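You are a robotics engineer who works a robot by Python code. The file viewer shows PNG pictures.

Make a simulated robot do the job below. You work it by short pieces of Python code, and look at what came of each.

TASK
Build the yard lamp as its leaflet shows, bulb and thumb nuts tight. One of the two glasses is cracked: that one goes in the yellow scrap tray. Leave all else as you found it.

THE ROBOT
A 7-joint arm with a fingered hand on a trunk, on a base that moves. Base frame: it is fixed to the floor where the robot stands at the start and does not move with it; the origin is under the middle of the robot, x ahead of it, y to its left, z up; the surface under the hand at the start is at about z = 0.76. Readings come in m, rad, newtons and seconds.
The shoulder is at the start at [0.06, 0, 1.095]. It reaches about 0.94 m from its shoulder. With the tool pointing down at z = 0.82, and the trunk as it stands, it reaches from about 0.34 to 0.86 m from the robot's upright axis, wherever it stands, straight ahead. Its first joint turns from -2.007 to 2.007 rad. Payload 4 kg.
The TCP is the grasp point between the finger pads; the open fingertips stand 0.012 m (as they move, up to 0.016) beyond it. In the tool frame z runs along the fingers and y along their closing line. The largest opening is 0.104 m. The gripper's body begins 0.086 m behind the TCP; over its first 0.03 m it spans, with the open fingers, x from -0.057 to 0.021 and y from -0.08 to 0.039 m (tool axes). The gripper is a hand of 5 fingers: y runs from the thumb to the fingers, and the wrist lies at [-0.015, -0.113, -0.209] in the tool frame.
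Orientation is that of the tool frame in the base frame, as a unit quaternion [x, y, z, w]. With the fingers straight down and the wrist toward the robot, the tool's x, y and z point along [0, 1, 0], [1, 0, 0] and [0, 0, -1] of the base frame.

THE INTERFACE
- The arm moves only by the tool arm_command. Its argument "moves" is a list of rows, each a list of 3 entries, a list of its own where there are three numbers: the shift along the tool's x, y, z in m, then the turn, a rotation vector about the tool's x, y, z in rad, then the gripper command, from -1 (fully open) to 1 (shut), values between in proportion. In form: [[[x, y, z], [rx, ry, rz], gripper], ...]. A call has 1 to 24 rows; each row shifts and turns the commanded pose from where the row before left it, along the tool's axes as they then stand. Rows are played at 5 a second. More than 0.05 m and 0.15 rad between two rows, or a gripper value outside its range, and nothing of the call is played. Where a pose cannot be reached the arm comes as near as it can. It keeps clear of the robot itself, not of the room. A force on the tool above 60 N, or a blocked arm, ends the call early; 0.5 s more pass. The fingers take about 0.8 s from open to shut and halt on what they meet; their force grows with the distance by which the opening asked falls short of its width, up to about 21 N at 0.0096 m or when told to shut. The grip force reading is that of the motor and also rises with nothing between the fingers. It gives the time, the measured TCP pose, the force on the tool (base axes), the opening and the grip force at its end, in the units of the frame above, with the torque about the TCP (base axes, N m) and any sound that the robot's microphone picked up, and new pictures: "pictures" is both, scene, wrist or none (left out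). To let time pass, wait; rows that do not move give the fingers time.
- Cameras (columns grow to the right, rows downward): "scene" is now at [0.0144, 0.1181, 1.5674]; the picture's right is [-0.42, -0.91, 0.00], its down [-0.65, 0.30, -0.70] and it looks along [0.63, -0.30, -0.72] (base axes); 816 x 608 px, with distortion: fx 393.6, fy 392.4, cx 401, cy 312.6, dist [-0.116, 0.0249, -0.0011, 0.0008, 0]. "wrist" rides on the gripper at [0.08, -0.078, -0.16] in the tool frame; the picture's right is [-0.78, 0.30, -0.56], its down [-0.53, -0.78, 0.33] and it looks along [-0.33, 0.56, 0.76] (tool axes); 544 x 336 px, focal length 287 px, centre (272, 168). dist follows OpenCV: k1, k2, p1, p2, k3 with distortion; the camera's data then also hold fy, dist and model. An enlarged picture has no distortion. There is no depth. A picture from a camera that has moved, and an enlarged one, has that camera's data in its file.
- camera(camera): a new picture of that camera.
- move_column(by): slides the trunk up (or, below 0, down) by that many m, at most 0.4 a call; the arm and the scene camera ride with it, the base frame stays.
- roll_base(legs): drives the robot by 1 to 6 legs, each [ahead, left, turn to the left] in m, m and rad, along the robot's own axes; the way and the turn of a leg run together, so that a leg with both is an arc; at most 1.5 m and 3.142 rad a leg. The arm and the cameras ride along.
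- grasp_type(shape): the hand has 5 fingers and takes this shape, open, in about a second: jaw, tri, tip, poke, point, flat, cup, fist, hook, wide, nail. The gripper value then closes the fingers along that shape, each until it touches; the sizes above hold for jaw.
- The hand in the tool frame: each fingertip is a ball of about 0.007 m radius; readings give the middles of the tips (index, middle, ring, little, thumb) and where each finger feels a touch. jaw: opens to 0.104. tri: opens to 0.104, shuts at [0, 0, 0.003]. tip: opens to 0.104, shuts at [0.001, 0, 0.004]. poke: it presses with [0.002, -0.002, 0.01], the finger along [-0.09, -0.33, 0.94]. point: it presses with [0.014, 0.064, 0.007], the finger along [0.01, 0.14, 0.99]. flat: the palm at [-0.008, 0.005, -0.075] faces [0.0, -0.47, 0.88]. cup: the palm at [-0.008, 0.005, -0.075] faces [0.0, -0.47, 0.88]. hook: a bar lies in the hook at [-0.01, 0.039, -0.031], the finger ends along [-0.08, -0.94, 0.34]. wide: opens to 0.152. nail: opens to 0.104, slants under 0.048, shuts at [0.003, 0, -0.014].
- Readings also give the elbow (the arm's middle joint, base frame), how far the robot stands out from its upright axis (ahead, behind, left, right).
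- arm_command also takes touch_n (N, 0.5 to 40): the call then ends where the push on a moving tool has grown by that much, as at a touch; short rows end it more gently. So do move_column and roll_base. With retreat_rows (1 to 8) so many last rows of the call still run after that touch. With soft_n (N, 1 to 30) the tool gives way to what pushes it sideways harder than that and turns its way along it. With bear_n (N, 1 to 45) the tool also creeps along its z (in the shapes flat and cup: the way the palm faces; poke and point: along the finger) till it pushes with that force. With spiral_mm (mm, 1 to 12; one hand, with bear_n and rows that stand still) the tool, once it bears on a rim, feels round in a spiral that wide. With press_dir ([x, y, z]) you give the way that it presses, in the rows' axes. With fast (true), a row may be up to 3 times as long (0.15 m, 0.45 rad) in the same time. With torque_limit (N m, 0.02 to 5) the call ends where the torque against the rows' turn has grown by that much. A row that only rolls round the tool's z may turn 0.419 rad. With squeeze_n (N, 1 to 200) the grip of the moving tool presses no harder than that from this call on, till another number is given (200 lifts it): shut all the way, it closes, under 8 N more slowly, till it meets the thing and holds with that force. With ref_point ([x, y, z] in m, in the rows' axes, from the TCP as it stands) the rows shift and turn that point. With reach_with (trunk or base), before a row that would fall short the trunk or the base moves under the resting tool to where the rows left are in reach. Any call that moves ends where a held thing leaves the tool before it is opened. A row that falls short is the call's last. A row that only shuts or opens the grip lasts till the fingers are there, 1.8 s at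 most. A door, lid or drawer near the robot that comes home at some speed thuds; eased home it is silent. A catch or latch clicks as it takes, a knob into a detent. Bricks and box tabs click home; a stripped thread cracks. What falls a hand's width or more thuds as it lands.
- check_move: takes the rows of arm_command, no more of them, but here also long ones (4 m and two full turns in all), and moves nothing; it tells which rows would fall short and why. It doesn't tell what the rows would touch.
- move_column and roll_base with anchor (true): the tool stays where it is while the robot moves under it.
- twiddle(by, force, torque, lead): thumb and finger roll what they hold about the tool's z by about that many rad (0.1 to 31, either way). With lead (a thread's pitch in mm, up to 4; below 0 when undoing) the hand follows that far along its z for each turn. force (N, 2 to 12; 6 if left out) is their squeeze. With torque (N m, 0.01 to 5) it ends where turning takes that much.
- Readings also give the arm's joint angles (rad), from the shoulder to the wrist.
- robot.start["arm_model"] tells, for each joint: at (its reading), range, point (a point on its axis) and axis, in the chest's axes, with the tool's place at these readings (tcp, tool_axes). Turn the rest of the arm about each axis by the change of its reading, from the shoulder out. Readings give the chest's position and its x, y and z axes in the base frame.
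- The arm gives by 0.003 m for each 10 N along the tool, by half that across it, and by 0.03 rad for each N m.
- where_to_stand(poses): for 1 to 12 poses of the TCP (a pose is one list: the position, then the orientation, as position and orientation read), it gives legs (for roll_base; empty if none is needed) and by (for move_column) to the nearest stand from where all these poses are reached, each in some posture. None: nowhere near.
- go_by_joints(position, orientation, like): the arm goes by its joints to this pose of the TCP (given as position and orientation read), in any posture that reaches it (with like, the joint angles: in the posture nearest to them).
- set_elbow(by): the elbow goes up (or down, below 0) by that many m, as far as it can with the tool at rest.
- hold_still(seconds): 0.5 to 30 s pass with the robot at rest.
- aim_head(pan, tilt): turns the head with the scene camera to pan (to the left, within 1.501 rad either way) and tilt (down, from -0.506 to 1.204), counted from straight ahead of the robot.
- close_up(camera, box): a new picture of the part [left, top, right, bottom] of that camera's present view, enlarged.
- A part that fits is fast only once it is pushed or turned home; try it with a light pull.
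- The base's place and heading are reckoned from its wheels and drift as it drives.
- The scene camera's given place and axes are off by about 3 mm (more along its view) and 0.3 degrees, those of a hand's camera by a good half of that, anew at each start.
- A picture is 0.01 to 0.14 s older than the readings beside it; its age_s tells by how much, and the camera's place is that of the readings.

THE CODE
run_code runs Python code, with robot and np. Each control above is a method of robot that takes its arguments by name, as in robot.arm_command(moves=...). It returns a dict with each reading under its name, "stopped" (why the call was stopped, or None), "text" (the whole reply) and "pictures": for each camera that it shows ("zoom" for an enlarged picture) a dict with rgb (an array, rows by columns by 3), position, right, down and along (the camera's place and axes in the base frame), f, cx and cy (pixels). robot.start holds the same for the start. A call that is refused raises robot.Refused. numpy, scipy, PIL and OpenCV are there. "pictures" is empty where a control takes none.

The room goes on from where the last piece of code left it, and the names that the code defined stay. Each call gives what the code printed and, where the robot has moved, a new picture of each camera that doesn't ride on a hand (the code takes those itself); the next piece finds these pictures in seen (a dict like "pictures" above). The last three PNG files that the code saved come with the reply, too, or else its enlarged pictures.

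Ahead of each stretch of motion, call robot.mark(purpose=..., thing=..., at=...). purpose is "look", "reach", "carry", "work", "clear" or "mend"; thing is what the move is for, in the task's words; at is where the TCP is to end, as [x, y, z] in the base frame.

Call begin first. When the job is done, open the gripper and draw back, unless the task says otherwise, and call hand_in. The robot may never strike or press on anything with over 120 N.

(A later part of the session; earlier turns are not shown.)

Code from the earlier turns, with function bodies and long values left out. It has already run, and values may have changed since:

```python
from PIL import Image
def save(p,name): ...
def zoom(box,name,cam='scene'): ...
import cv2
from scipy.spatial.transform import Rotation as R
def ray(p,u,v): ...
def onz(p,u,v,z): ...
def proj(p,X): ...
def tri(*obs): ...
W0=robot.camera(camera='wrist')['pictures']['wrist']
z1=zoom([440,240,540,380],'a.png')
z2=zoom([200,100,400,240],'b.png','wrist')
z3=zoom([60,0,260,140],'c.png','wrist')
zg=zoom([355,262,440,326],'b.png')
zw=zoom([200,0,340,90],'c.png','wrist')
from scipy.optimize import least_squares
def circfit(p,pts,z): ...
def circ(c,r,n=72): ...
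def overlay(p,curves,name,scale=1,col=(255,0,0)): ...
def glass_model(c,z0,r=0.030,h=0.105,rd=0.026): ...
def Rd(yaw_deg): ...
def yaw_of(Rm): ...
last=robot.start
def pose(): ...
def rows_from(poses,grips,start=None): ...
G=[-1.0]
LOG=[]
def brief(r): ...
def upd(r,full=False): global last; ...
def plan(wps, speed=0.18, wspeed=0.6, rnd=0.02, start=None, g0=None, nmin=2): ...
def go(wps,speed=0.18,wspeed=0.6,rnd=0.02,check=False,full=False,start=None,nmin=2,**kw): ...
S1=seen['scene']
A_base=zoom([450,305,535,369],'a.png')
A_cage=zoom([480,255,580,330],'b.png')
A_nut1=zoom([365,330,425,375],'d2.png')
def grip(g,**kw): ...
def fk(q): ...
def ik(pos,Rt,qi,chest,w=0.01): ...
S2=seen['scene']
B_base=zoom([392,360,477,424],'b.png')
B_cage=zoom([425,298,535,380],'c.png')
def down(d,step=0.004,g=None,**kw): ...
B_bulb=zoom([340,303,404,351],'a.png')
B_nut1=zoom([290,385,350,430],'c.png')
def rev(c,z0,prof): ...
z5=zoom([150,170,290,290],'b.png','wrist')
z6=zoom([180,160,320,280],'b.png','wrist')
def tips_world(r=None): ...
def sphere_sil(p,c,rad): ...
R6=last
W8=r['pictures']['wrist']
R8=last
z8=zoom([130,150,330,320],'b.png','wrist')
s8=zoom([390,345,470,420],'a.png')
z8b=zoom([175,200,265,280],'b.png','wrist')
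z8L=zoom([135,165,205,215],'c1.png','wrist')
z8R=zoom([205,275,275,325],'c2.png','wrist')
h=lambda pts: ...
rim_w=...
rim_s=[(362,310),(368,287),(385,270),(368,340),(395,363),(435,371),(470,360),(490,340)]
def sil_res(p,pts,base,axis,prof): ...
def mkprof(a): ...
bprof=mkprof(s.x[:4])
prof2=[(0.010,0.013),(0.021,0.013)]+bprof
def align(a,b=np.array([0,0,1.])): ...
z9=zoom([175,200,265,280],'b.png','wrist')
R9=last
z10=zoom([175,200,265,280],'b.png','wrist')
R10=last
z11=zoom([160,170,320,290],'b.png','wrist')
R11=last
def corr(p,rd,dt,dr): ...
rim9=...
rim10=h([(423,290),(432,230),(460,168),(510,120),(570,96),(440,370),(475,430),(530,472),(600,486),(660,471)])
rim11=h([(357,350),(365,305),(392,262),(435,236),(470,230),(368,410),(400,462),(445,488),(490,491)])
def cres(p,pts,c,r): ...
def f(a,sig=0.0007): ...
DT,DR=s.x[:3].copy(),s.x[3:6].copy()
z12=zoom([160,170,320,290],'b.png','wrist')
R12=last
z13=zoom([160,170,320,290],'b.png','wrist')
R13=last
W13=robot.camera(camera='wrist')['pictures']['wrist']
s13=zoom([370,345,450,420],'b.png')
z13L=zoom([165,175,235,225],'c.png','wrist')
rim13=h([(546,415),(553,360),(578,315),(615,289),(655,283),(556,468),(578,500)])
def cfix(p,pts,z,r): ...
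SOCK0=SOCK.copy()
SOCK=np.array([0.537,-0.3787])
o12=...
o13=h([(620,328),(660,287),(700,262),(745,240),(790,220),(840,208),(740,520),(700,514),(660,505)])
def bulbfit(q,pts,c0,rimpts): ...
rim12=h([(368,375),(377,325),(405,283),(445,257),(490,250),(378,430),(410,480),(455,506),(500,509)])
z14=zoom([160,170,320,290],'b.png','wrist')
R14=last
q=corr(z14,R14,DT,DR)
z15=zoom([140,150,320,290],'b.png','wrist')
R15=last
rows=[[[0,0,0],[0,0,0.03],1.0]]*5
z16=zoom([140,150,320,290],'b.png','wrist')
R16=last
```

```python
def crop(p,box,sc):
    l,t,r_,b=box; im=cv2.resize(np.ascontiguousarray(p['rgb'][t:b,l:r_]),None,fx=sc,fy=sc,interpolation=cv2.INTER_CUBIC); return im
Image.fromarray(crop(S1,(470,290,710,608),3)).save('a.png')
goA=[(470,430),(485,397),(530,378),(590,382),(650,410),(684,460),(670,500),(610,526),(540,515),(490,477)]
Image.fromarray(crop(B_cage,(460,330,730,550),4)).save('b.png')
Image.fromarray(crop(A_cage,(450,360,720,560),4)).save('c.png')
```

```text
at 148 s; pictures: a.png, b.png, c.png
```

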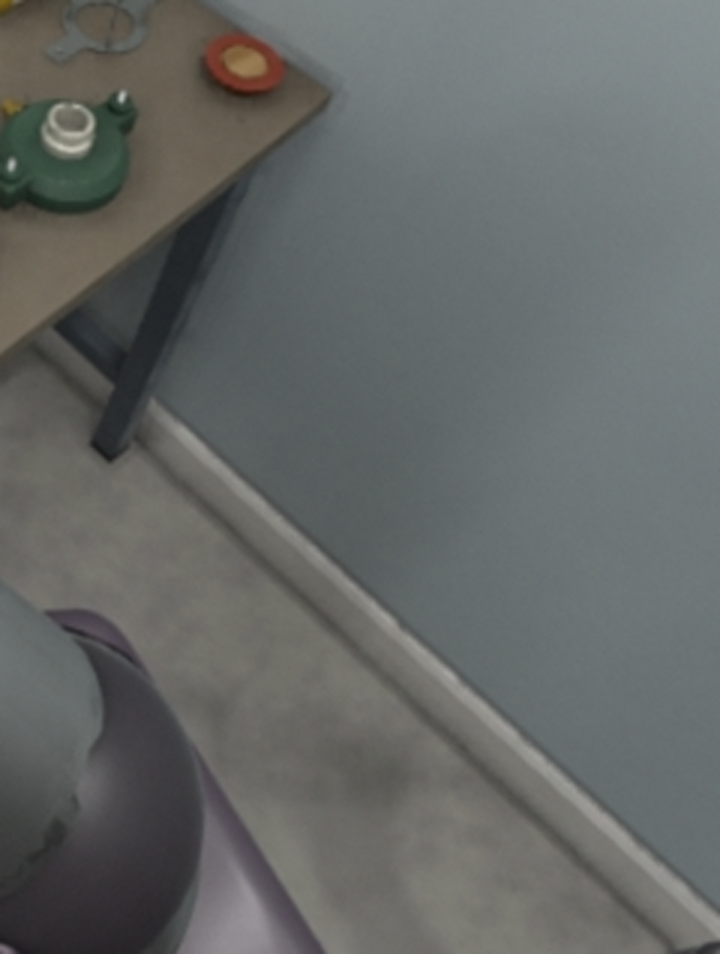

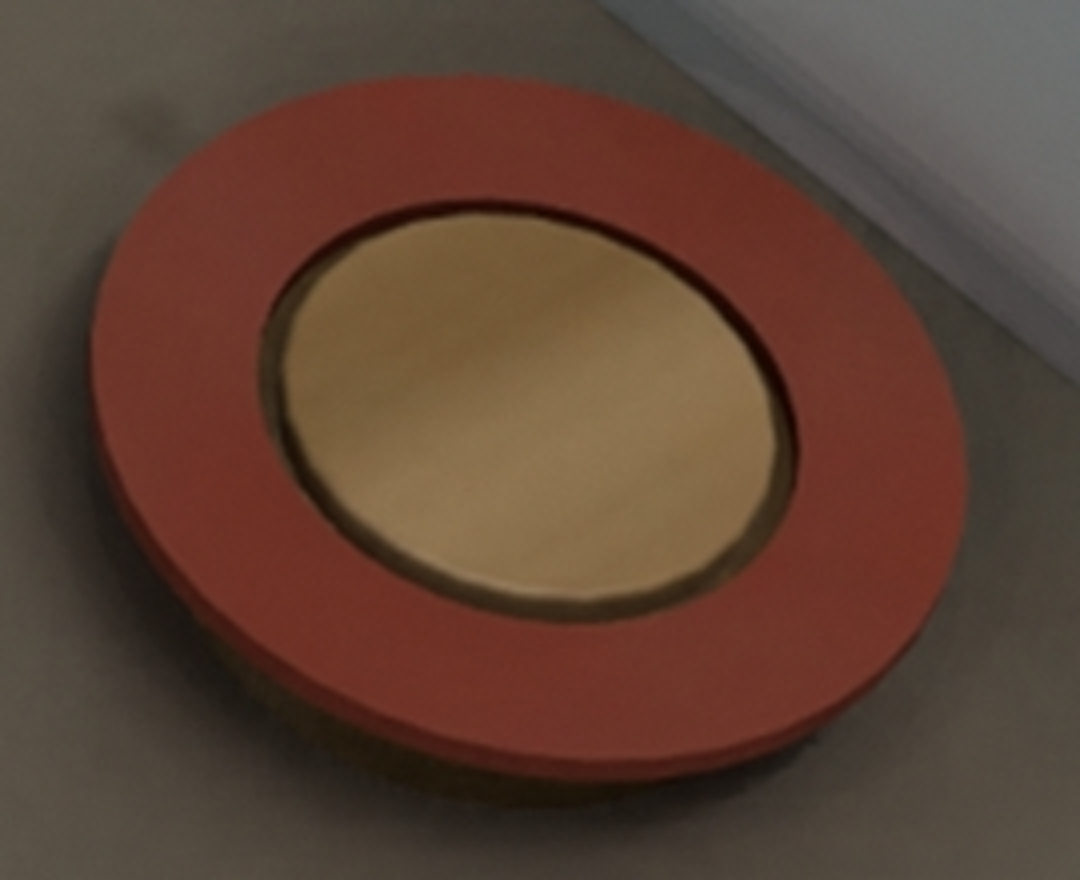

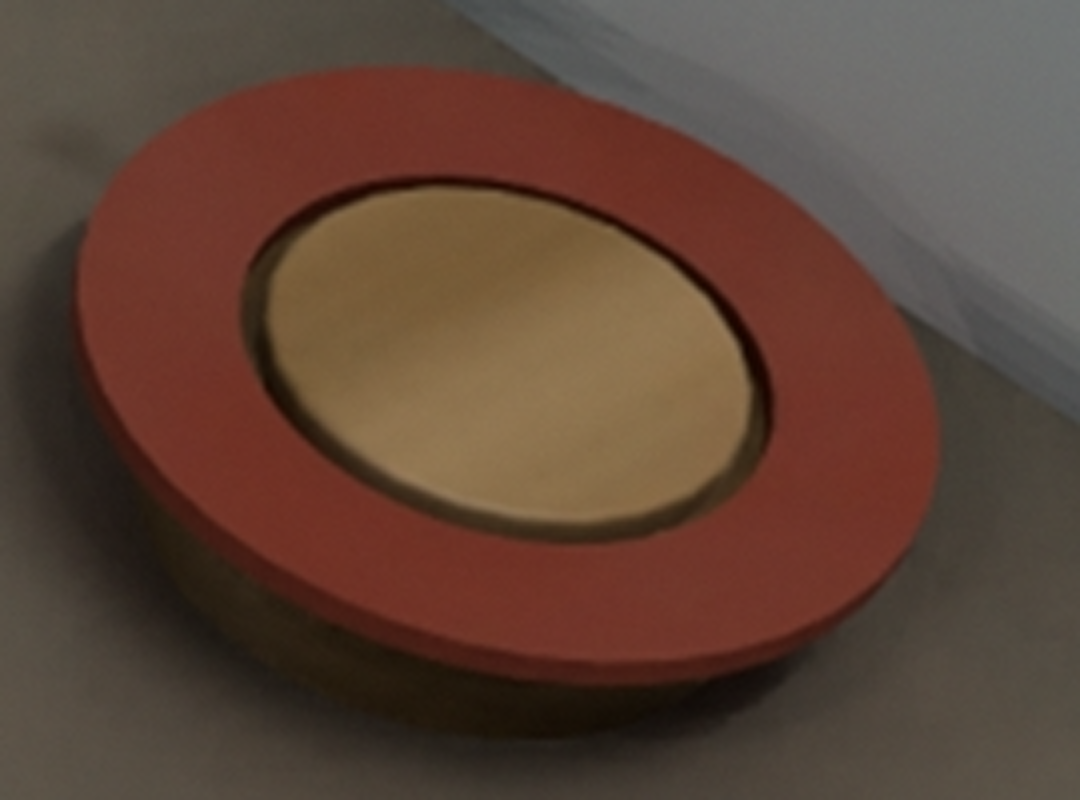

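```python
cr=lambda pts,l,t,sc:[(l+(u+.5)/sc-.5,t+(v+.5)/sc-.5) for u,v in pts]
gB=cr([(92,360),(130,220),(250,115),(450,72),(680,122),(870,255),(968,470),(920,625),(780,725),(600,760),(400,722),(230,620),(115,470)],460,330,4)
gA=cr([(78,290),(115,170),(230,92),(420,66),(640,115),(840,240),(940,430),(895,565),(770,640),(600,660),(400,625),(220,525),(110,400)],450,360,4)
sA=cr([(140,520),(200,615),(300,685),(420,728),(540,738),(650,715)],450,360,4)
sB=cr([(240,680),(330,750),(440,795),(540,806),(600,800)],460,330,4)
giB=cr([(258,360),(290,275),(380,212),(490,197),(640,235),(760,335),(799,450),(750,565),(650,615),(560,623),(420,585),(310,495)],460,330,4)
print('stand',circfit(A_cage,sA,0.76),circfit(B_cage,sB,0.76))
for z in (0.772,0.776,0.78,0.784): print(z,circfit(A_cage,gA,z),circfit(B_cage,gB,z),circfit(B_cage,giB,z))
nw=np.array([np.cos(np.radians(-78)),np.sin(np.radians(-78))])
for pt in cr([(170,470),(400,690),(640,915)],470,290,3): X=onz(S1,*pt,0.0);print('skirt bottom',X,X[:2]@nw)
for pt in cr([(200,440),(450,668),(700,900)],470,290,3):
    print('skirt top',[(z,round(onz(S1,*pt,z)[:2]@nw,4)) for z in (0.06,0.08,0.1)])
for pt in cr([(600,5),(1075,385)],460,330,4): X=onz(B_cage,*pt,0.76);print('table edge',X,X[:2]@nw)
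print('ring',np.array([0.5385,-0.5975])@nw)
# room corner from the two stands
def plane2(p,a,b):
    o,d1=ray(p,*a);_,d2=ray(p,*b);n=np.cross(d1,d2);return o,d2
oa,da=ray(S1,438,140);ob,db=ray(S2,385,170)
t=np.linalg.solve(np.array([da[:2],-db[:2]]).T,(ob-oa)[:2]);Xc=oa+t[0]*da;print('corner',Xc,Xc[:2]@nw)
```

```text
stand (array([ 0.5364, -0.5966,  0.0271]), np.float64(0.00016532721112998833)) (array([ 0.5393, -0.5962,  0.0267]), np.float64(7.041131038331219e-05))
0.772 (array([ 0.5424, -0.6053,  0.0379]), np.float64(0.00034719974020988587)) (array([ 0.5445, -0.6023,  0.0378]), np.float64(0.00032402489054586536)) (array([ 0.5445, -0.6025,  0.0234]), np.float64(0.0003735769810979256))
0.776 (array([ 0.5398, -0.6017,  0.0377]), np.float64(0.00034545282324030535)) (array([ 0.5423, -0.5998,  0.0376]), np.float64(0.0003223937559342291)) (array([ 0.5423, -0.6   ,  0.0233]), np.float64(0.0003716964024371508))
0.78 (array([ 0.5371, -0.598 ,  0.0375]), np.float64(0.00034370590632521597)) (array([ 0.54  , -0.5972,  0.0374]), np.float64(0.0003207626213027129)) (array([ 0.54  , -0.5975,  0.0232]), np.float64(0.0003698158237632511))
0.784 (array([ 0.5345, -0.5944,  0.0373]), np.float64(0.00034195898942969427)) (array([ 0.5378, -0.5947,  0.0372]), np.float64(0.0003191314867391423)) (array([ 0.5378, -0.5949,  0.0231]), np.float64(0.0003679352451024208))
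skirt bottom [ 0.4519 -0.6743  0.    ] 0.753548534269018
skirt bottom [ 0.0657 -0.759   0.    ] 0.7560294327539845
skirt bottom [-0.2686 -0.8358  0.    ] 0.7616640118846955
skirt top [(0.06, np.float64(0.7879)), (0.08, np.float64(0.7759)), (0.1, np.float64(0.7639))]
skirt top [(0.06, np.float64(0.7948)), (0.08, np.float64(0.7828)), (0.1, np.float64(0.7707))]
skirt top [(0.06, np.float64(0.7961)), (0.08, np.float64(0.784)), (0.1, np.float64(0.7719))]
table edge [ 0.5871 -0.6432  0.76  ] 0.7512549517803832
table edge [ 0.533  -0.6558  0.76  ] 0.752330734718912
ring 0.6964036369438124
corner [ 1.0713 -0.4987  1.0873] 0.710505503894898
at 148 s; pictures: none, as the robot has not moved
```

```python
robot.mark(purpose='clear',thing='bulb',at=[0.538,-0.381,0.92])
r=grip(-0.15)
p,Rm=pose()
robot.mark(purpose='reach',thing='red ring',at=[0.537,-0.594,0.784])
wp=[([0.538,-0.381,0.922],Rd(-16)),([0.53,-0.47,0.925],Rd(-5),-0.6),([0.534,-0.575,0.875],Rd(4),-0.9),([0.536,-0.588,0.825],Rd(5),-1)]
go(wp,check=True)
r=go(wp,speed=0.15,rnd=0.015)
r=upd(robot.grasp_type(shape='tri'),True); G[0]=-1
W17=robot.camera(camera='wrist')['pictures']['wrist'];R17=last
q=corr(W17,R17,DT,DR)
overlay(q,[circ([0.537,-0.594,0.781],0.0375)],'a.png',2)
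z17=zoom([160,170,320,300],'b.png','wrist');overlay(z17,[],'b.png',2)
```

```text
t: 150.7
position: [0.5353, -0.3834, 0.8655]
orientation: [0.805, 0.594, -0.007, 0.001]
wrist_force: [-0.1, -0.3, -0.6]
mean force: [0.08, -0.83, -0.01]
moment: [0.01, -0.01, -0.01]
finger_gap: 0.0601
gripper_force: 0.0
shape: tip
fingertips: [[-0.0014, 0.0365, 0.0042], [-0.0086, -0.0035, -0.0475], [-0.0252, -0.0067, -0.0561], [-0.0357, -0.008, -0.0611], [0.0004, -0.0384, 0.003]]
joint angles: [0.093, 0.574, -0.428, 2.201, -0.831, -0.361, 0.81]
elbow: [0.3309, -0.235, 1.3897]
joints allow a turn about the tool's z of: [3.84, -5.76]
trunk travel left (down, up): [-0.674, 0.316]
robot x, y, heading: [0.0812, -0.2233, 0.007]
stands out: [0.511, 0.276, 0.276, 0.276]
chest position: [0.0814, -0.2225, 1.0949]
chest axes: [[1.0, 0.0072, -0.0012], [-0.0072, 1.0, -0.0002], [0.0012, 0.0002, 1.0]]
head pan, tilt: [-0.436, 0.798]
12 rows
every row is in reach
fingertips at the last pose, as now bent (base frame): [[0.572, -0.583, 0.816], [0.53, -0.594, 0.866], [0.528, -0.61, 0.875], [0.528, -0.621, 0.881], [0.497, -0.586, 0.816]]
t 154.2 pos [0.5352, -0.5842, 0.8174] yaw 3.2 F [0.1, -0.9, 0.8] M [0.0, 0.02, 0.04] gap 0.0974 gf 0.1 stop None
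t: 155.2
position: [0.5355, -0.5837, 0.8175]
orientation: [0.687, 0.727, 0.011, 0.001]
wrist_force: [0.3, 0.5, 0.2]
moment: [-0.01, -0.01, 0.0]
finger_gap: 0.0993
gripper_force: 0.0
shape: tri
fingertips: [[0.0091, 0.0585, 0.003], [-0.0097, 0.0546, 0.0044], [-0.0252, -0.0067, -0.0561], [-0.0357, -0.008, -0.0611], [-0.0002, -0.0602, 0.0017]]
joint angles: [0.777, 0.916, -0.246, 1.63, -1.737, -0.731, 1.031]
elbow: [0.3429, -0.4134, 1.3091]
trunk travel left (down, up): [-0.674, 0.316]
robot x, y, heading: [0.0812, -0.2233, 0.007]
stands out: [0.526, 0.276, 0.276, 0.448]
chest position: [0.0826, -0.223, 1.0948]
chest axes: [[1.0, 0.0072, -0.0013], [-0.0072, 1.0, 0.0008], [0.0013, -0.0008, 1.0]]
head pan, tilt: [-0.436, 0.798]
at 155 s; pictures: scene, a.png, b.png
```

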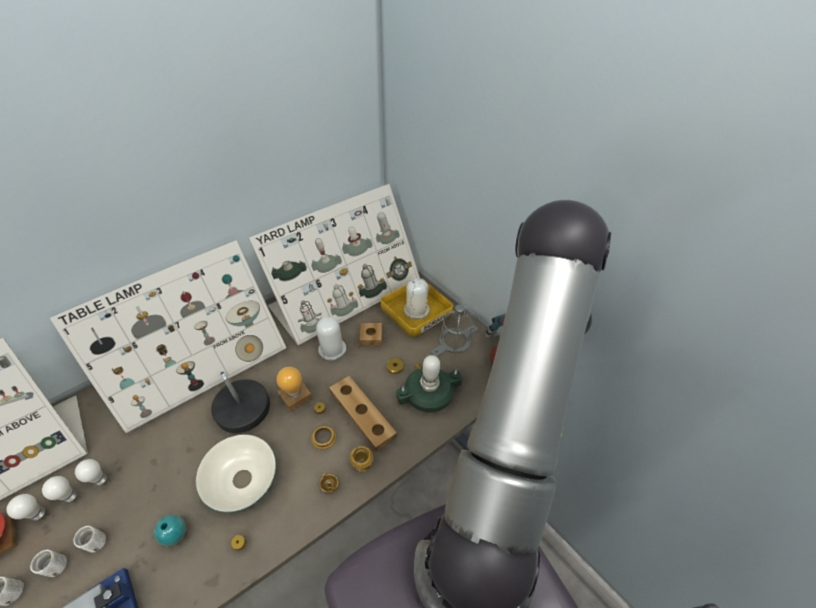

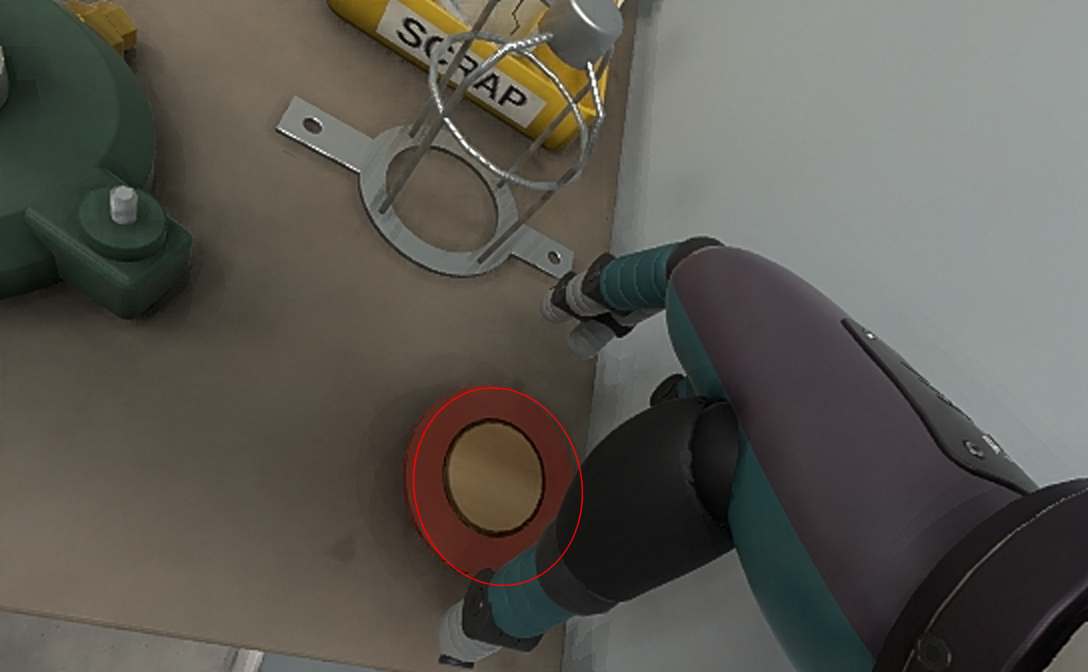

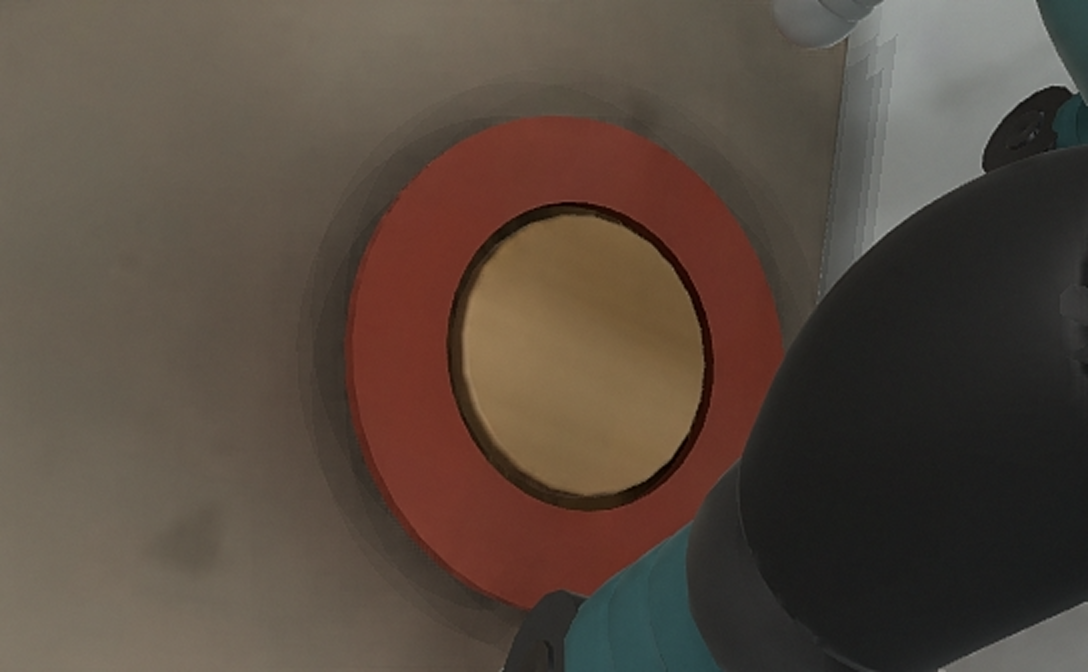

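```python
q=corr(z17,R17,DT,DR)
go17=h([(352,350),(368,255),(420,175),(490,127),(560,115),(640,135),(710,190),(760,270),(782,350),(365,440),(410,520),(470,583),(525,608)])
gi17=h([(447,345),(465,270),(510,220),(570,202),(635,220),(690,280),(713,355),(700,435),(655,492),(590,511),(520,488),(465,420)])
for z in (0.777,0.781,0.785): print(z,circfit(q,go17,z),circfit(q,gi17,z))
C_base=zoom([388,350,474,414],'a.png')
C_cage=zoom([425,298,500,360],'b.png')
z17c=zoom([130,35,300,145],'c.png','wrist');overlay(z17c,[],'c.png',2)
z17s=zoom([30,80,100,130],'d.png','wrist')
Image.open('a.png').save('a.png');Image.open('b.png').save('b.png');Image.open('c.png').save('c.png')
```

```text
0.777 (array([ 0.5383, -0.5918,  0.0373]), np.float64(0.0003818661957670916)) (array([ 0.5384, -0.592 ,  0.0232]), np.float64(0.00024963259675687965))
0.781 (array([ 0.5366, -0.5901,  0.0366]), np.float64(0.00037428078535291925)) (array([ 0.5367, -0.5904,  0.0227]), np.float64(0.0002446738815390752))
0.785 (array([ 0.5349, -0.5885,  0.0358]), np.float64(0.00036669537496531596)) (array([ 0.535 , -0.5887,  0.0223]), np.float64(0.00023971516634499132))
at 155 s; pictures: a.png, b.png, c.png
```

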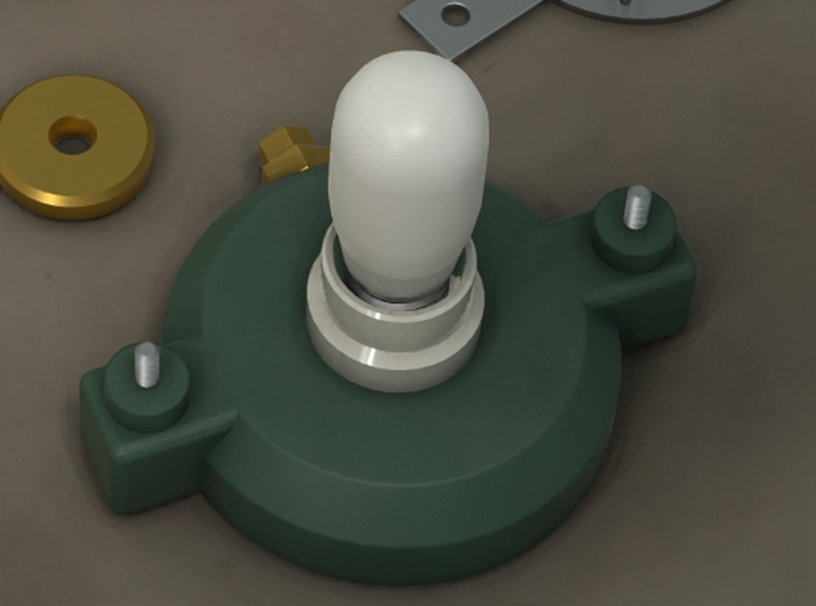

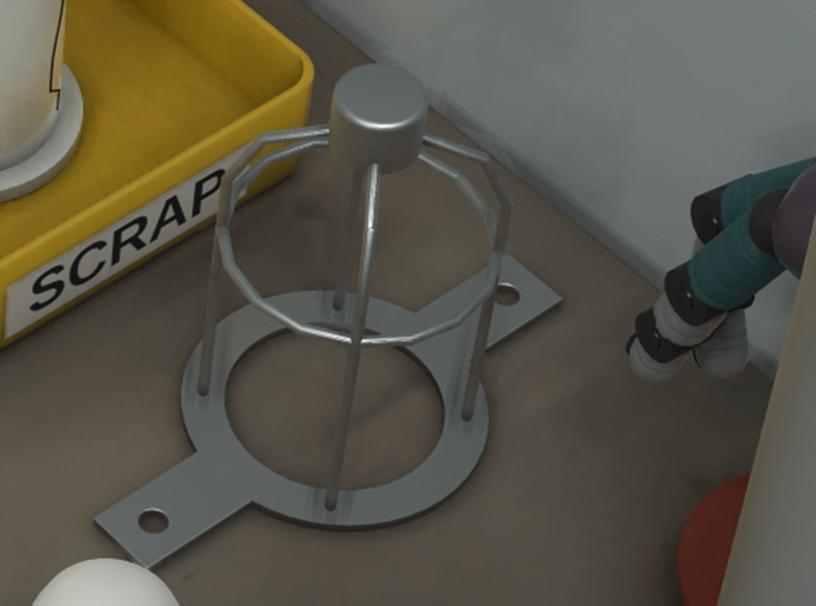

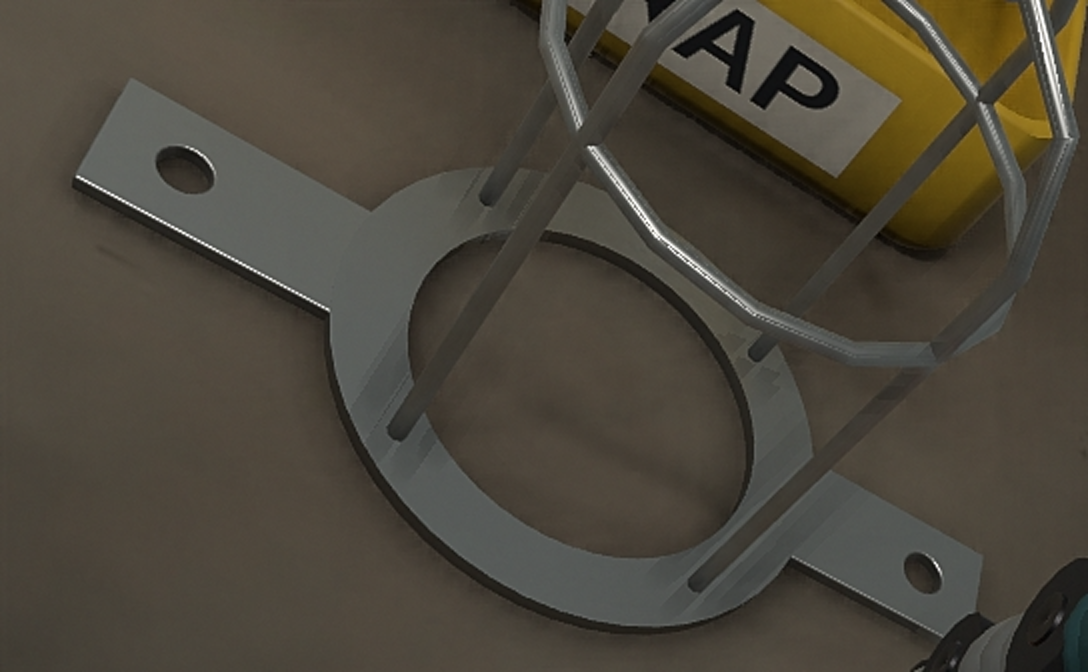

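```python
H2=lambda u,v:((u+.5)/2-.5,(v+.5)/2-.5)
# group -> (kind, reading, before_drive)
GR={'w0':('w',robot.start,1),'s0':('s',None,1),'s1':('s',None,1),'s2':('s',None,0),'s3':('s',None,0),'s8':('s',None,0),'s13':('s',None,0),'s17':('s',None,0),
    'w5':('w',LOG[[i for i,r in enumerate(LOG) if r['t']==26.2][0]],0),'w6':('w',R6,0),'w8':('w',R8,0),'w9':('w',R9,0),'w10':('w',R10,0),'w11':('w',R11,0),'w12':('w',R12,0),'w13':('w',R13,0),'w14':('w',R14,0),'w15':('w',R15,0),'w16':('w',R16,0),'w17':('w',R17,0)}
OBS=[ # point, group, picture, (u,v)
('hL','w17',z17c,H2(186,169)),('hR','w17',z17c,H2(923,572)),('hL','s17',C_cage,(153,520)),('hR','s17',C_cage,(507,293)),('hL','s2',B_cage,(90,389)),('hR','s2',B_cage,(353,220)),('hL','s1',A_cage,(77,420)),('hL','w16',z16,H2(748,87)),('hL','w14',z14,H2(826,143)),
('cN','w17',z17c,H2(75,177)),('cN','s17',C_cage,(146,567)),('cN','w16',z16,H2(712,127)),('cF','w17',z17c,H2(132,78)),('cF','s17',C_cage,(93,520)),('cF','w16',z16,H2(700,45)),
('wash','w8',z8,(337,63)),('wash','w13',W13,H2(467,297)),('wash','s8',s8,(131,154)),('wash','s17',C_base,(73,134)),('wash','w0',z2,(224,22)),('wash','s0',z1,(252,333)),('wash','s1',A_base,(50,112)),
('nut1','w8',W8,H2(352,90)),('nut1','s3',B_nut1,(407,293)),('nut1','s1',A_nut1,(375,288)),('nut1','w0',z3,(253,82)),
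('bT','w5',z5,(112,161)),('bT','w6',z6,(83,162)),('bT','w0',zw,(295,182)),('bT','s3',B_bulb,(258,467)),('bT','s0',zg,(623,331)),
('bB','w5',z5,(96,173)),('bB','w6',z6,(58,178)),('bB','w0',zw,(269,214)),('bB','s3',B_bulb,(266,540)),('bB','s0',zg,(624,386)),
('bF','w5',z5,(265,80)),('bF','w6',z6,(249,73)),('bF','s3',B_bulb,(271,255)),('bF','w13',W13,H2(521,92)),
('rack','w8',W8,H2(471,197)),('rack','w13',W13,H2(279,139)),('rack','w0',z3,(429,131)),('rack','s0',z1,(87,370)),
('oL','w8',z8L,(293,133)),('oL','s8',s8,(239,441)),('oL','s1',A_base,(232,355)),('oL','w0',z2,(163,120)),('oL','w12',z12,H2(3,443)),
('oR','w8',z8R,(330,175)),('oR','s2',B_base,(598,108)),('oR','s1',A_base,(579,144)),('oR','w0',z2,(341,209)),
('sL','w13',z13L,H2(434,361)),('sL','w14',z14,H2(89,107)),('sL','w15',z15,H2(168,254)),('sL','w16',z16,H2(130,300)),('sL','s17',C_base,(147,349)),('sL','s13',s13,(355,338)),
('sR','w17',W17,H2(122,193)),('sR','s17',C_base,(640,191))]
CIR=[('rim0','w8',z8b,rim_w),('rim0','w9',z9,rim9),('rim0','w10',z10,rim10),('rim0','w11',z11,rim11),('rim0','w12',z12,rim12),('rim0','s8',s8,rim_s),
('rim0','s2',B_base,[(317,222),(328,188),(355,167),(392,161),(435,172),(463,197),(472,232),(460,268),(430,288),(392,292),(350,279),(325,255)]),
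('go','w17',z17,go17),('gi','w17',z17,gi17),('go','s2',B_cage,gB),('go','s1',A_cage,gA),('gi','s2',B_cage,giB)]
CINIT={'rim0':[0.52,-0.374,0.818,0.019],'go':[0.538,-0.592,0.779,0.0375],'gi':[0.538,-0.592,0.779,0.0232]}
def solveBA(extra=None):
    gs=list(GR);pn=sorted({o[0] for o in OBS});cn=list(CINIT)
    X0=[tri(*[(o[2],*o[3]) for o in OBS if o[0]==n])[0] for n in pn]
    def unpack(a):
        i=15;E={g:a[i+6*k:i+6*k+6] for k,g in enumerate(gs)};i+=6*len(gs)
        P={n:a[i+3*k:i+3*k+3] for k,n in enumerate(pn)};i+=3*len(pn)
        C={n:a[i+4*k:i+4*k+4] for k,n in enumerate(cn)};return E,P,C
    def cam(a,E,g,p):
        kind,rd,pre=GR[g]
        if kind=='w': q=corr(p,rd,a[:3]+E[g][:3],a[3:6]+E[g][3:]) ; 
        else:
            q=dict(p);q['position']=p['position']+a[6:9]+E[g][:3];Rw=R.from_rotvec(a[9:12]+E[g][3:])
            for k in ('right','down','along'): q[k]=Rw.apply(np.array(p[k]))
        if pre:
            Rw=R.from_rotvec([0,0,a[14]]);q['position']=Rw.apply(q['position'])+[a[12],a[13],0]
            for k in ('right','down','along'): q[k]=Rw.apply(q[k])
        return q
    def f(a):
        E,P,C=unpack(a);out=[a[:3]/0.0018,a[3:6]/0.003,a[6:9]/0.0035,a[9:12]/0.005,a[12:14]/0.003,a[14:15]/0.005]
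        for g in gs: out+= [E[g][:3]/0.0005,E[g][3:]/0.0018] if GR[g][0]=='w' else [E[g][:3]/0.0004,E[g][3:]/0.0005]
        cache={}
        def cq(g,p):
            if id(p) not in cache: cache[id(p)]=cam(a,E,g,p)
            return cache[id(p)]
        for n,g,p,uv in OBS:
            q=cq(g,p);o,d=ray(q,*uv);e=np.cross(P[n]-o,d);out.append(e/(0.0004 if p['f']>500 else 0.0008))
        for n,g,p,pts in CIR: out.append(cres(cq(g,p),pts,C[n][:3],C[n][3])/0.0006)
        out+=[(C['go'][:3]-C['gi'][:3])/0.0002,[(P['hL'][2]-P[k][2])/0.0002 for k in ('hR','cN','cF')],[(P['oL'][2]-P[k][2])/0.0002 for k in ('oR','sL','sR')],[(P['bT'][2]-P['bF'][2])/0.0002,(P['hL'][2]-P['bB'][2]-0.0025)/0.0007],
              ((P['oL']+P['oR'])[:2]/2-C['rim0'][:2])/0.0002,[(np.linalg.norm(P['oL']-P['oR'])-np.linalg.norm(P[u]-P[v]))/0.0002 for u,v in (('hL','hR'),('sL','sR'))]]
        if extra: out+=extra(P,C)
        return np.concatenate([np.atleast_1d(o) for o in out])
    a0=np.r_[np.zeros(15+6*len(gs)),np.concatenate(X0),np.concatenate([CINIT[n] for n in cn])]
    s=least_squares(f,a0,x_scale=0.001,loss='soft_l1',max_nfev=12)
    E,P,C=unpack(s.x);sd=np.sqrt(np.diag(np.linalg.inv(s.jac.T@s.jac)));_,sP,sC=unpack(sd)
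    print('rms',np.sqrt((s.fun**2).mean()),'wrist',s.x[:6],sd[:6],'scene',s.x[6:12],'odo',s.x[12:15])
    for n in pn: print(n,P[n],sP[n])
    for n in cn: print(n,C[n],sC[n])
    print('spacing',np.linalg.norm(P['sL']-P['sR']))
    return s.x,E,P,C,(lambda g,p:cam(s.x,E,g,p))
import time;t0=time.time()
BA,BE,BP,BC,bcam=solveBA();print(time.time()-t0)
print({g:(BE[g]*1000).round(1) for g in BE})
```

```text
rms 2.673122796919231 wrist [ 0.0004  0.0005 -0.0031 -0.0002 -0.001  -0.0001] [0.0009 0.0009 0.0035 0.0023 0.0024 0.002 ] scene [-0.0001 -0.0005 -0.0023  0.0015  0.0016  0.0003] odo [ 0.0017 -0.0017  0.0013]
bB [ 0.7362 -0.28    0.7625] [0.0011 0.0009 0.004 ]
bF [ 0.7905 -0.3032  0.7865] [0.0017 0.0011 0.0044]
bT [ 0.7364 -0.2796  0.7852] [0.0012 0.0009 0.004 ]
cF [ 0.6427 -0.4375  0.7637] [0.0011 0.001  0.004 ]
cN [ 0.6221 -0.4426  0.7634] [0.0011 0.001  0.004 ]
hL [ 0.6354 -0.4516  0.7637] [0.001 0.001 0.004]
hR [ 0.6664 -0.5814  0.7636] [0.0012 0.0014 0.004 ]
nut1 [ 0.5964 -0.1266  0.7733] [0.0013 0.001  0.0041]
oL [ 0.5063 -0.3105  0.814 ] [0.0009 0.0008 0.0039]
oR [ 0.5335 -0.4424  0.8093] [0.001  0.0011 0.004 ]
rack [ 0.6435 -0.2169  0.7838] [0.0013 0.0009 0.004 ]
sL [ 0.5376 -0.3127  0.823 ] [0.0018 0.001  0.0052]
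sR [ 0.5332 -0.4432  0.8124] [0.0021 0.0021 0.0051]
wash [ 0.6379 -0.3358  0.7704] [0.0011 0.0009 0.004 ]
rim0 [ 0.5199 -0.3761  0.8164  0.0191] [0.0008 0.0008 0.0038 0.0001]
go [ 0.5362 -0.5935  0.7799  0.0373] [0.0011 0.0013 0.004  0.0002]
gi [ 0.5362 -0.5935  0.7799  0.0231] [0.0011 0.0013 0.004  0.0002]
spacing 0.13101479998004992
21.89093542098999
{'w0': array([-1.1,  0. ,  0.5,  0.8, -0.9,  0.1]), 's0': array([ 0.1,  0.1,  0. ,  0.1, -0.1,  0.1]), 's1': array([-0. ,  0. , -0.2,  0.1,  0.1,  0.6]), 's2': array([-0.1,  0.2, -0.1,  0.4,  0.2, -0.1]), 's3': array([-0.1,  0. , -0.1,  0.1,  0.2, -0.2]), 's8': array([-0. ,  0. , -0. ,  0. ,  0.1, -0. ]), 's13': array([ 0.2, -0.5,  0.2, -0.6, -0.3, -0.2]), 's17': array([-0.1, -0.1, -0. ,  0. ,  0.1,  0. ]), 'w5': array([-0.2,  0. , -0. ,  0.2, -0.2,  0. ]), 'w6': array([ 0.4,  0.6, -0.2, -0.4,  0.2, -0.1]), 'w8': array([ 1.1, -0.3,  0.1,  0.3,  0.5,  0.3]), 'w9': array([-0.5, -1.1,  0.1,  0.6, -0.3,  0.3]), 'w10': array([-0.2, -0.1, -0.1,  0. , -0.2,  0.1]), 'w11': array([-0.3,  1.2, -0.3, -0.6, -0.3, -0.1]), 'w12': array([ 0.9,  0.3, -0. , -0.2,  0.4, -0.2]), 'w13': array([ 0.2,  0.6, -0.5, -0.7,  0.1, -0.3]), 'w14': array([ 1.2, -0.4,  0.2,  0.3,  0.5, -0.2]), 'w15': array([ 0.1, -0.4,  0.1,  0.2,  0.1, -0. ]), 'w16': array([-0.2, -0. , -0.4, -0.5, -0.4, -0. ]), 'w17': array([-0.9, -0.2, -0.5, -0.1, -0.5,  0.2])}
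at 155 s; pictures: none, as the robot has not moved
```

```python
def resid():
    for n,g,p,uv in OBS:
        o,d=ray(bcam(g,p),*uv);e=np.linalg.norm(np.cross(BP[n]-o,d))
        if e>0.0008: print(n,g,round(e*1000,1))
resid()
import inspect
OBS=[o for o in OBS if not (o[0]=='oL' and o[1]=='w12')]
_ls=least_squares
def least_squares(*a,**k):
    if k.get('loss')=='soft_l1': k.pop('loss');k['max_nfev']=8
    return _ls(*a,**k)
BA,BE,BP,BC,bcam=solveBA();resid()
print({g:(BE[g]*1000).round(1) for g in BE})
```

```text
hR w17 1.1
wash w13 0.9
wash w0 1.0
bF w13 1.4
oL s1 1.0
oR w0 1.2
sL w16 1.8
sL s17 1.7
sR w17 1.2
sR s17 2.8
rms 0.42235038919128237 wrist [ 0.0016  0.0013 -0.0019  0.0008 -0.0013 -0.0001] [0.0007 0.0007 0.0016 0.0021 0.0021 0.0018] scene [ 0.0003 -0.0014 -0.006   0.0027  0.0008  0.0014] odo [ 0.0014 -0.0047  0.0043]
bB [ 0.7365 -0.2791  0.7608] [0.0009 0.0007 0.002 ]
bF [ 0.7907 -0.3021  0.7845] [0.001  0.0008 0.0021]
bT [ 0.7362 -0.2785  0.7845] [0.0009 0.0007 0.002 ]
cF [ 0.6425 -0.4358  0.7629] [0.0008 0.0008 0.0019]
cN [ 0.6219 -0.4408  0.7629] [0.0008 0.0008 0.0019]
hL [ 0.6353 -0.4502  0.763 ] [0.0008 0.0007 0.0019]
hR [ 0.6656 -0.5783  0.763 ] [0.0009 0.0009 0.0019]
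nut1 [ 0.5944 -0.1263  0.7744] [0.001  0.0008 0.0021]
oL [ 0.5069 -0.3098  0.8119] [0.0006 0.0006 0.0019]
oR [ 0.5315 -0.439   0.8118] [0.0006 0.0006 0.0019]
rack [ 0.6413 -0.216   0.785 ] [0.0011 0.0007 0.0021]
sL [ 0.5423 -0.3127  0.8119] [0.0006 0.0006 0.0019]
sR [ 0.5331 -0.444   0.812 ] [0.0008 0.0007 0.0019]
wash [ 0.6361 -0.3339  0.7718] [0.0009 0.0007 0.0021]
rim0 [ 0.5192 -0.3744  0.8168  0.019 ] [0.0006 0.0006 0.0019 0.0001]
go [ 0.5357 -0.5905  0.7805  0.037 ] [0.0008 0.0009 0.002  0.0001]
gi [ 0.5357 -0.5906  0.7806  0.0229] [0.0008 0.0009 0.002  0.0001]
spacing 0.13154089125992732
oR w0 1.1
sR w17 0.9
{'w0': array([-0.1,  0. , -0. ,  2.1, -1.5, -0.1]), 's0': array([ 0.1, -0. ,  0.1, -0.1, -0.1, -0. ]), 's1': array([-0. ,  0. , -0.1,  0.1,  0.1,  0.1]), 's2': array([ 0. ,  0.1, -0. ,  0.2,  0. ,  0. ]), 's3': array([-0. , -0.1,  0. , -0.1, -0. , -0.1]), 's8': array([ 0. , -0. ,  0. , -0. , -0.1,  0. ]), 's13': array([-0. , -0. , -0. , -0. ,  0.1, -0. ]), 's17': array([ 0. ,  0. , -0.1,  0.1, -0. ,  0.1]), 'w5': array([-0.2, -0.1,  0.1,  0.6, -0.6,  0. ]), 'w6': array([ 0.2,  0.3, -0.1, -0.8,  0.5, -0.2]), 'w8': array([ 0.6,  0. ,  0.2, -0.8,  2.1, -0.5]), 'w9': array([-0.3, -0.4,  0.1,  1.4, -0.8,  0.7]), 'w10': array([-0.1,  0.2, -0.1, -0.6, -0.5, -0. ]), 'w11': array([-0.4,  0.1, -0.1, -0.6, -1.3,  0.3]), 'w12': array([ 0.3, -0.3,  0.1,  0.9,  0.9,  0. ]), 'w13': array([ 0.3,  0.4, -0.3, -1.9,  0.4, -0.9]), 'w14': array([ 0.3, -0.2,  0.2,  0.9,  1.3, -0.5]), 'w15': array([-0. ,  0.3, -0.1, -0.8, -0.1, -0. ]), 'w16': array([-0.2, -0.1, -0.1, -0.1, -0.8,  0.4]), 'w17': array([-0.2, -0.1, -0.1, -0.1, -0.2,  0.8])}
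at 155 s; pictures: none, as the robot has not moved
```

```python
DT,DR=BA[:3].copy(),BA[3:6].copy()
GK=BC['go'][:2].copy()
r=go([([GK[0]+0.0003,GK[1],0.803],Rd(5),-0.9),([GK[0]+0.0003,GK[1],0.783],Rd(5),-0.75)],speed=0.05,rnd=0.006,full=True)
z18=zoom([160,140,340,310],'b.png','wrist');R18=last
q=corr(z18,R18,DT,DR);tw=tips_world()
overlay(q,[circ([*GK,0.7805],0.037)]+[sphere_sil(q,tw[i],0.007) for i in (0,1,4)],'b.png',2)
print(tw)
```

```text
t: 157.2
position: [0.535, -0.5918, 0.7851]
orientation: [0.672, 0.74, -0.004, -0.001]
wrist_force: [-0.2, -0.4, -0.8]
moment: [-0.02, -0.01, 0.02]
finger_gap: 0.0899
gripper_force: 0.0
shape: tri
fingertips: [[0.0071, 0.0521, 0.0038], [-0.0094, 0.0523, 0.0037], [-0.0247, -0.0082, -0.0552], [-0.0361, -0.0081, -0.0619], [0.0001, -0.0526, 0.003]]
joint angles: [0.782, 1.002, -0.241, 1.574, -1.726, -0.719, 0.976]
elbow: [0.3534, -0.4294, 1.2878]
joints allow a turn about the tool's z of: [4.189, -5.061]
trunk travel left (down, up): [-0.674, 0.316]
robot x, y, heading: [0.0812, -0.2233, 0.007]
stands out: [0.527, 0.276, 0.276, 0.455]
chest position: [0.0827, -0.223, 1.0948]
chest axes: [[1.0, 0.0072, -0.0013], [-0.0072, 1.0, 0.0008], [0.0013, -0.0008, 1.0]]
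head pan, tilt: [-0.436, 0.798]
[[ 0.5861 -0.5797  0.7809]
 [ 0.5879 -0.5961  0.7811]
 [ 0.5296 -0.6169  0.8405]
 [ 0.5308 -0.6282  0.8472]
 [ 0.4826 -0.5968  0.7825]]
at 157 s; pictures: scene, b.png
```

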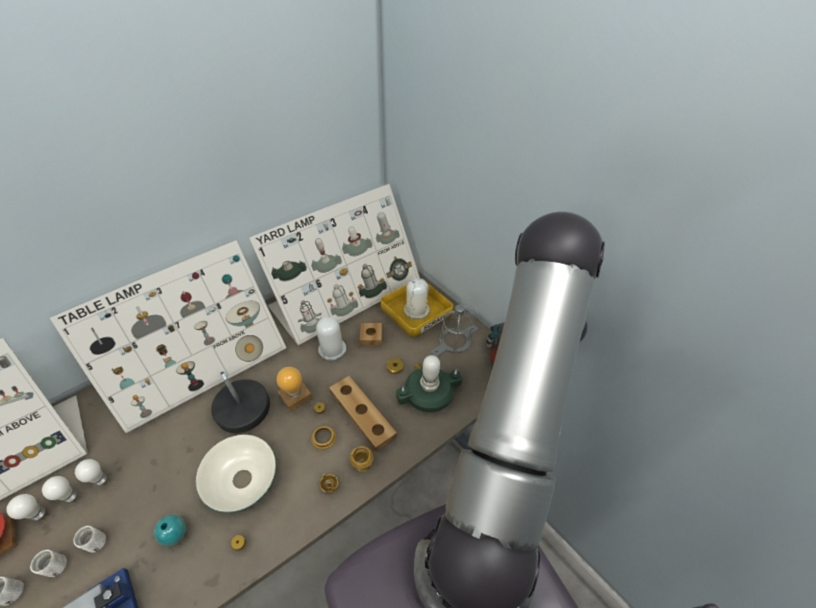

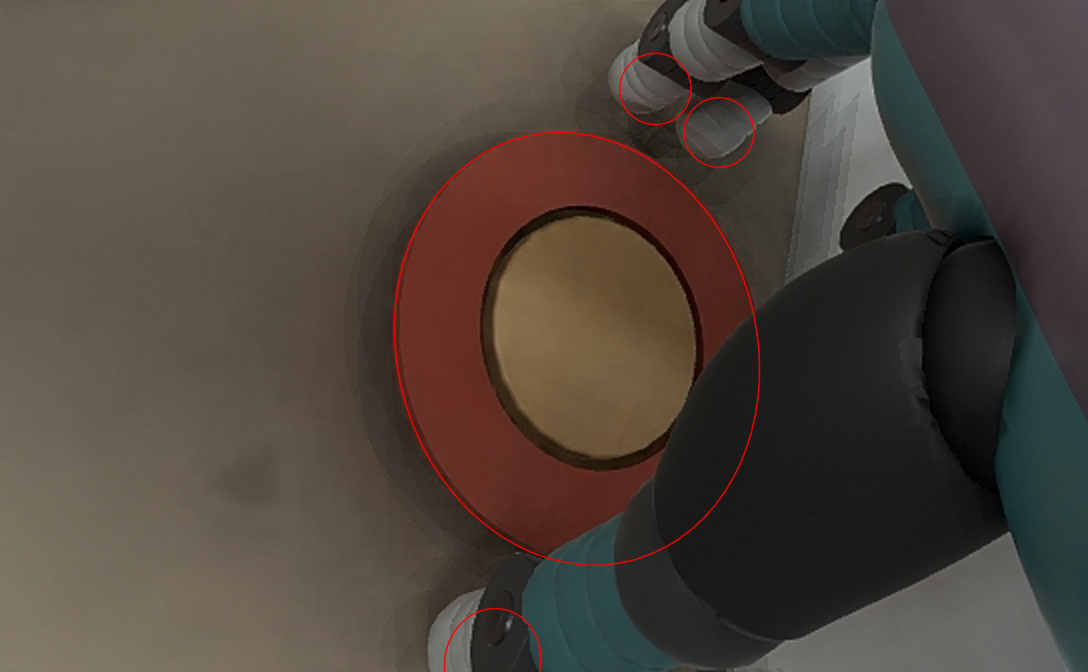

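```python
wl=[(W0,robot.start),(z5,GR['w5'][1]),(z6,R6),(z8b,R8),(z9,R9),(z10,R10),(z11,R11),(z12,R12),(z13,R13),(z14,R14),(z15,R15),(z16,R16),(z17,R17),(z18,R18)]
def camR(p): return R.from_matrix(np.array([p['right'],p['down'],p['along']]).T)
cts=np.array([R.from_quat(rd['orientation']).inv().apply(p['position']-np.array(rd['position'])) for p,rd in wl]);CT=cts.mean(0)
crs=R.concatenate([R.from_quat(rd['orientation']).inv()*camR(p) for p,rd in wl]);CR=crs.mean()
def tool_from_cam(p):
    Rm=camR(p)*CR.inv();return np.array(p['position'])-Rm.apply(CT),Rm
print(CT,cts.std(0),np.degrees((crs*CR.inv()).as_rotvec().std(0)))
print(np.array([tool_from_cam(p)[0]-rd['position'] for p,rd in wl])*1000)
p,Rm=pose()
d=Rm.inv().apply([0.0008,0.001,-0.003])
r=upd(robot.arm_command(moves=[[[float(a) for a in d],[0,0,0],-0.72],[[0,0,0],[0,0,0],-0.72],[[0,0,0],[0,0,0],1.0]],squeeze_n=6),True);G[0]=1.0
z19=zoom([160,140,340,310],'b.png','wrist');R19=last
q=corr(z19,R19,DT,DR);tw=tips_world()
overlay(q,[circ([*GK,0.7805],0.037)]+[sphere_sil(q,tw[i],0.007) for i in (0,1,4)],'b.png',2)
```

```text
[ 0.0808 -0.0781 -0.1599] [0.0008 0.0008 0.0008] [0.0608 0.0933 0.0891]
[[ 0.138   1.1518  0.9274]
 [-0.345  -0.4058 -0.0341]
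 [-1.2052 -1.2079  0.7068]
 [ 0.7794 -0.768   0.2863]
 [ 1.1057  1.1296 -0.4232]
 [ 0.2971  0.618   0.0274]
 [-0.0243  0.7437 -1.0959]
 [ 0.62   -0.4581 -0.138 ]
 [-0.6719 -1.0739  0.4816]
 [ 0.7972 -0.8451  0.8577]
 [-0.1525  0.4573 -1.7703]
 [-0.8353  0.5599 -0.5038]
 [-0.6127  0.8069  0.7595]
 [ 0.37    0.7856 -0.1588]]
t: 159.1
position: [0.5366, -0.5915, 0.7811]
orientation: [0.672, 0.74, -0.004, -0.001]
wrist_force: [1.3, 0.8, 0.6]
mean force: [-0.08, 0.17, -0.08]
moment: [0.0, 0.01, 0.02]
finger_gap: 0.0674
gripper_force: 5.7
shape: tri
fingertips: [[0.01, 0.0401, 0.0039], [-0.0092, 0.0412, 0.0033], [-0.0252, -0.0073, -0.0578], [-0.0362, -0.0083, -0.0643], [0.0004, -0.0432, 0.0028]]
touch: [[0.0066, 0.0343, 0.0026], [-0.0084, 0.0362, 0.0028], -, -, [-0.0004, -0.0361, 0.0029]]
joint angles: [0.782, 1.009, -0.237, 1.571, -1.721, -0.716, 0.972]
elbow: [0.3546, -0.4289, 1.2823]
joints allow a turn about the tool's z of: [4.014, -5.061]
trunk travel left (down, up): [-0.674, 0.316]
robot x, y, heading: [0.0812, -0.2233, 0.007]
stands out: [0.525, 0.276, 0.276, 0.455]
chest position: [0.0827, -0.223, 1.0948]
chest axes: [[1.0, 0.0072, -0.0013], [-0.0072, 1.0, 0.0008], [0.0013, -0.0008, 1.0]]
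head pan, tilt: [-0.436, 0.798]
at 159 s; pictures: scene, b.png
```

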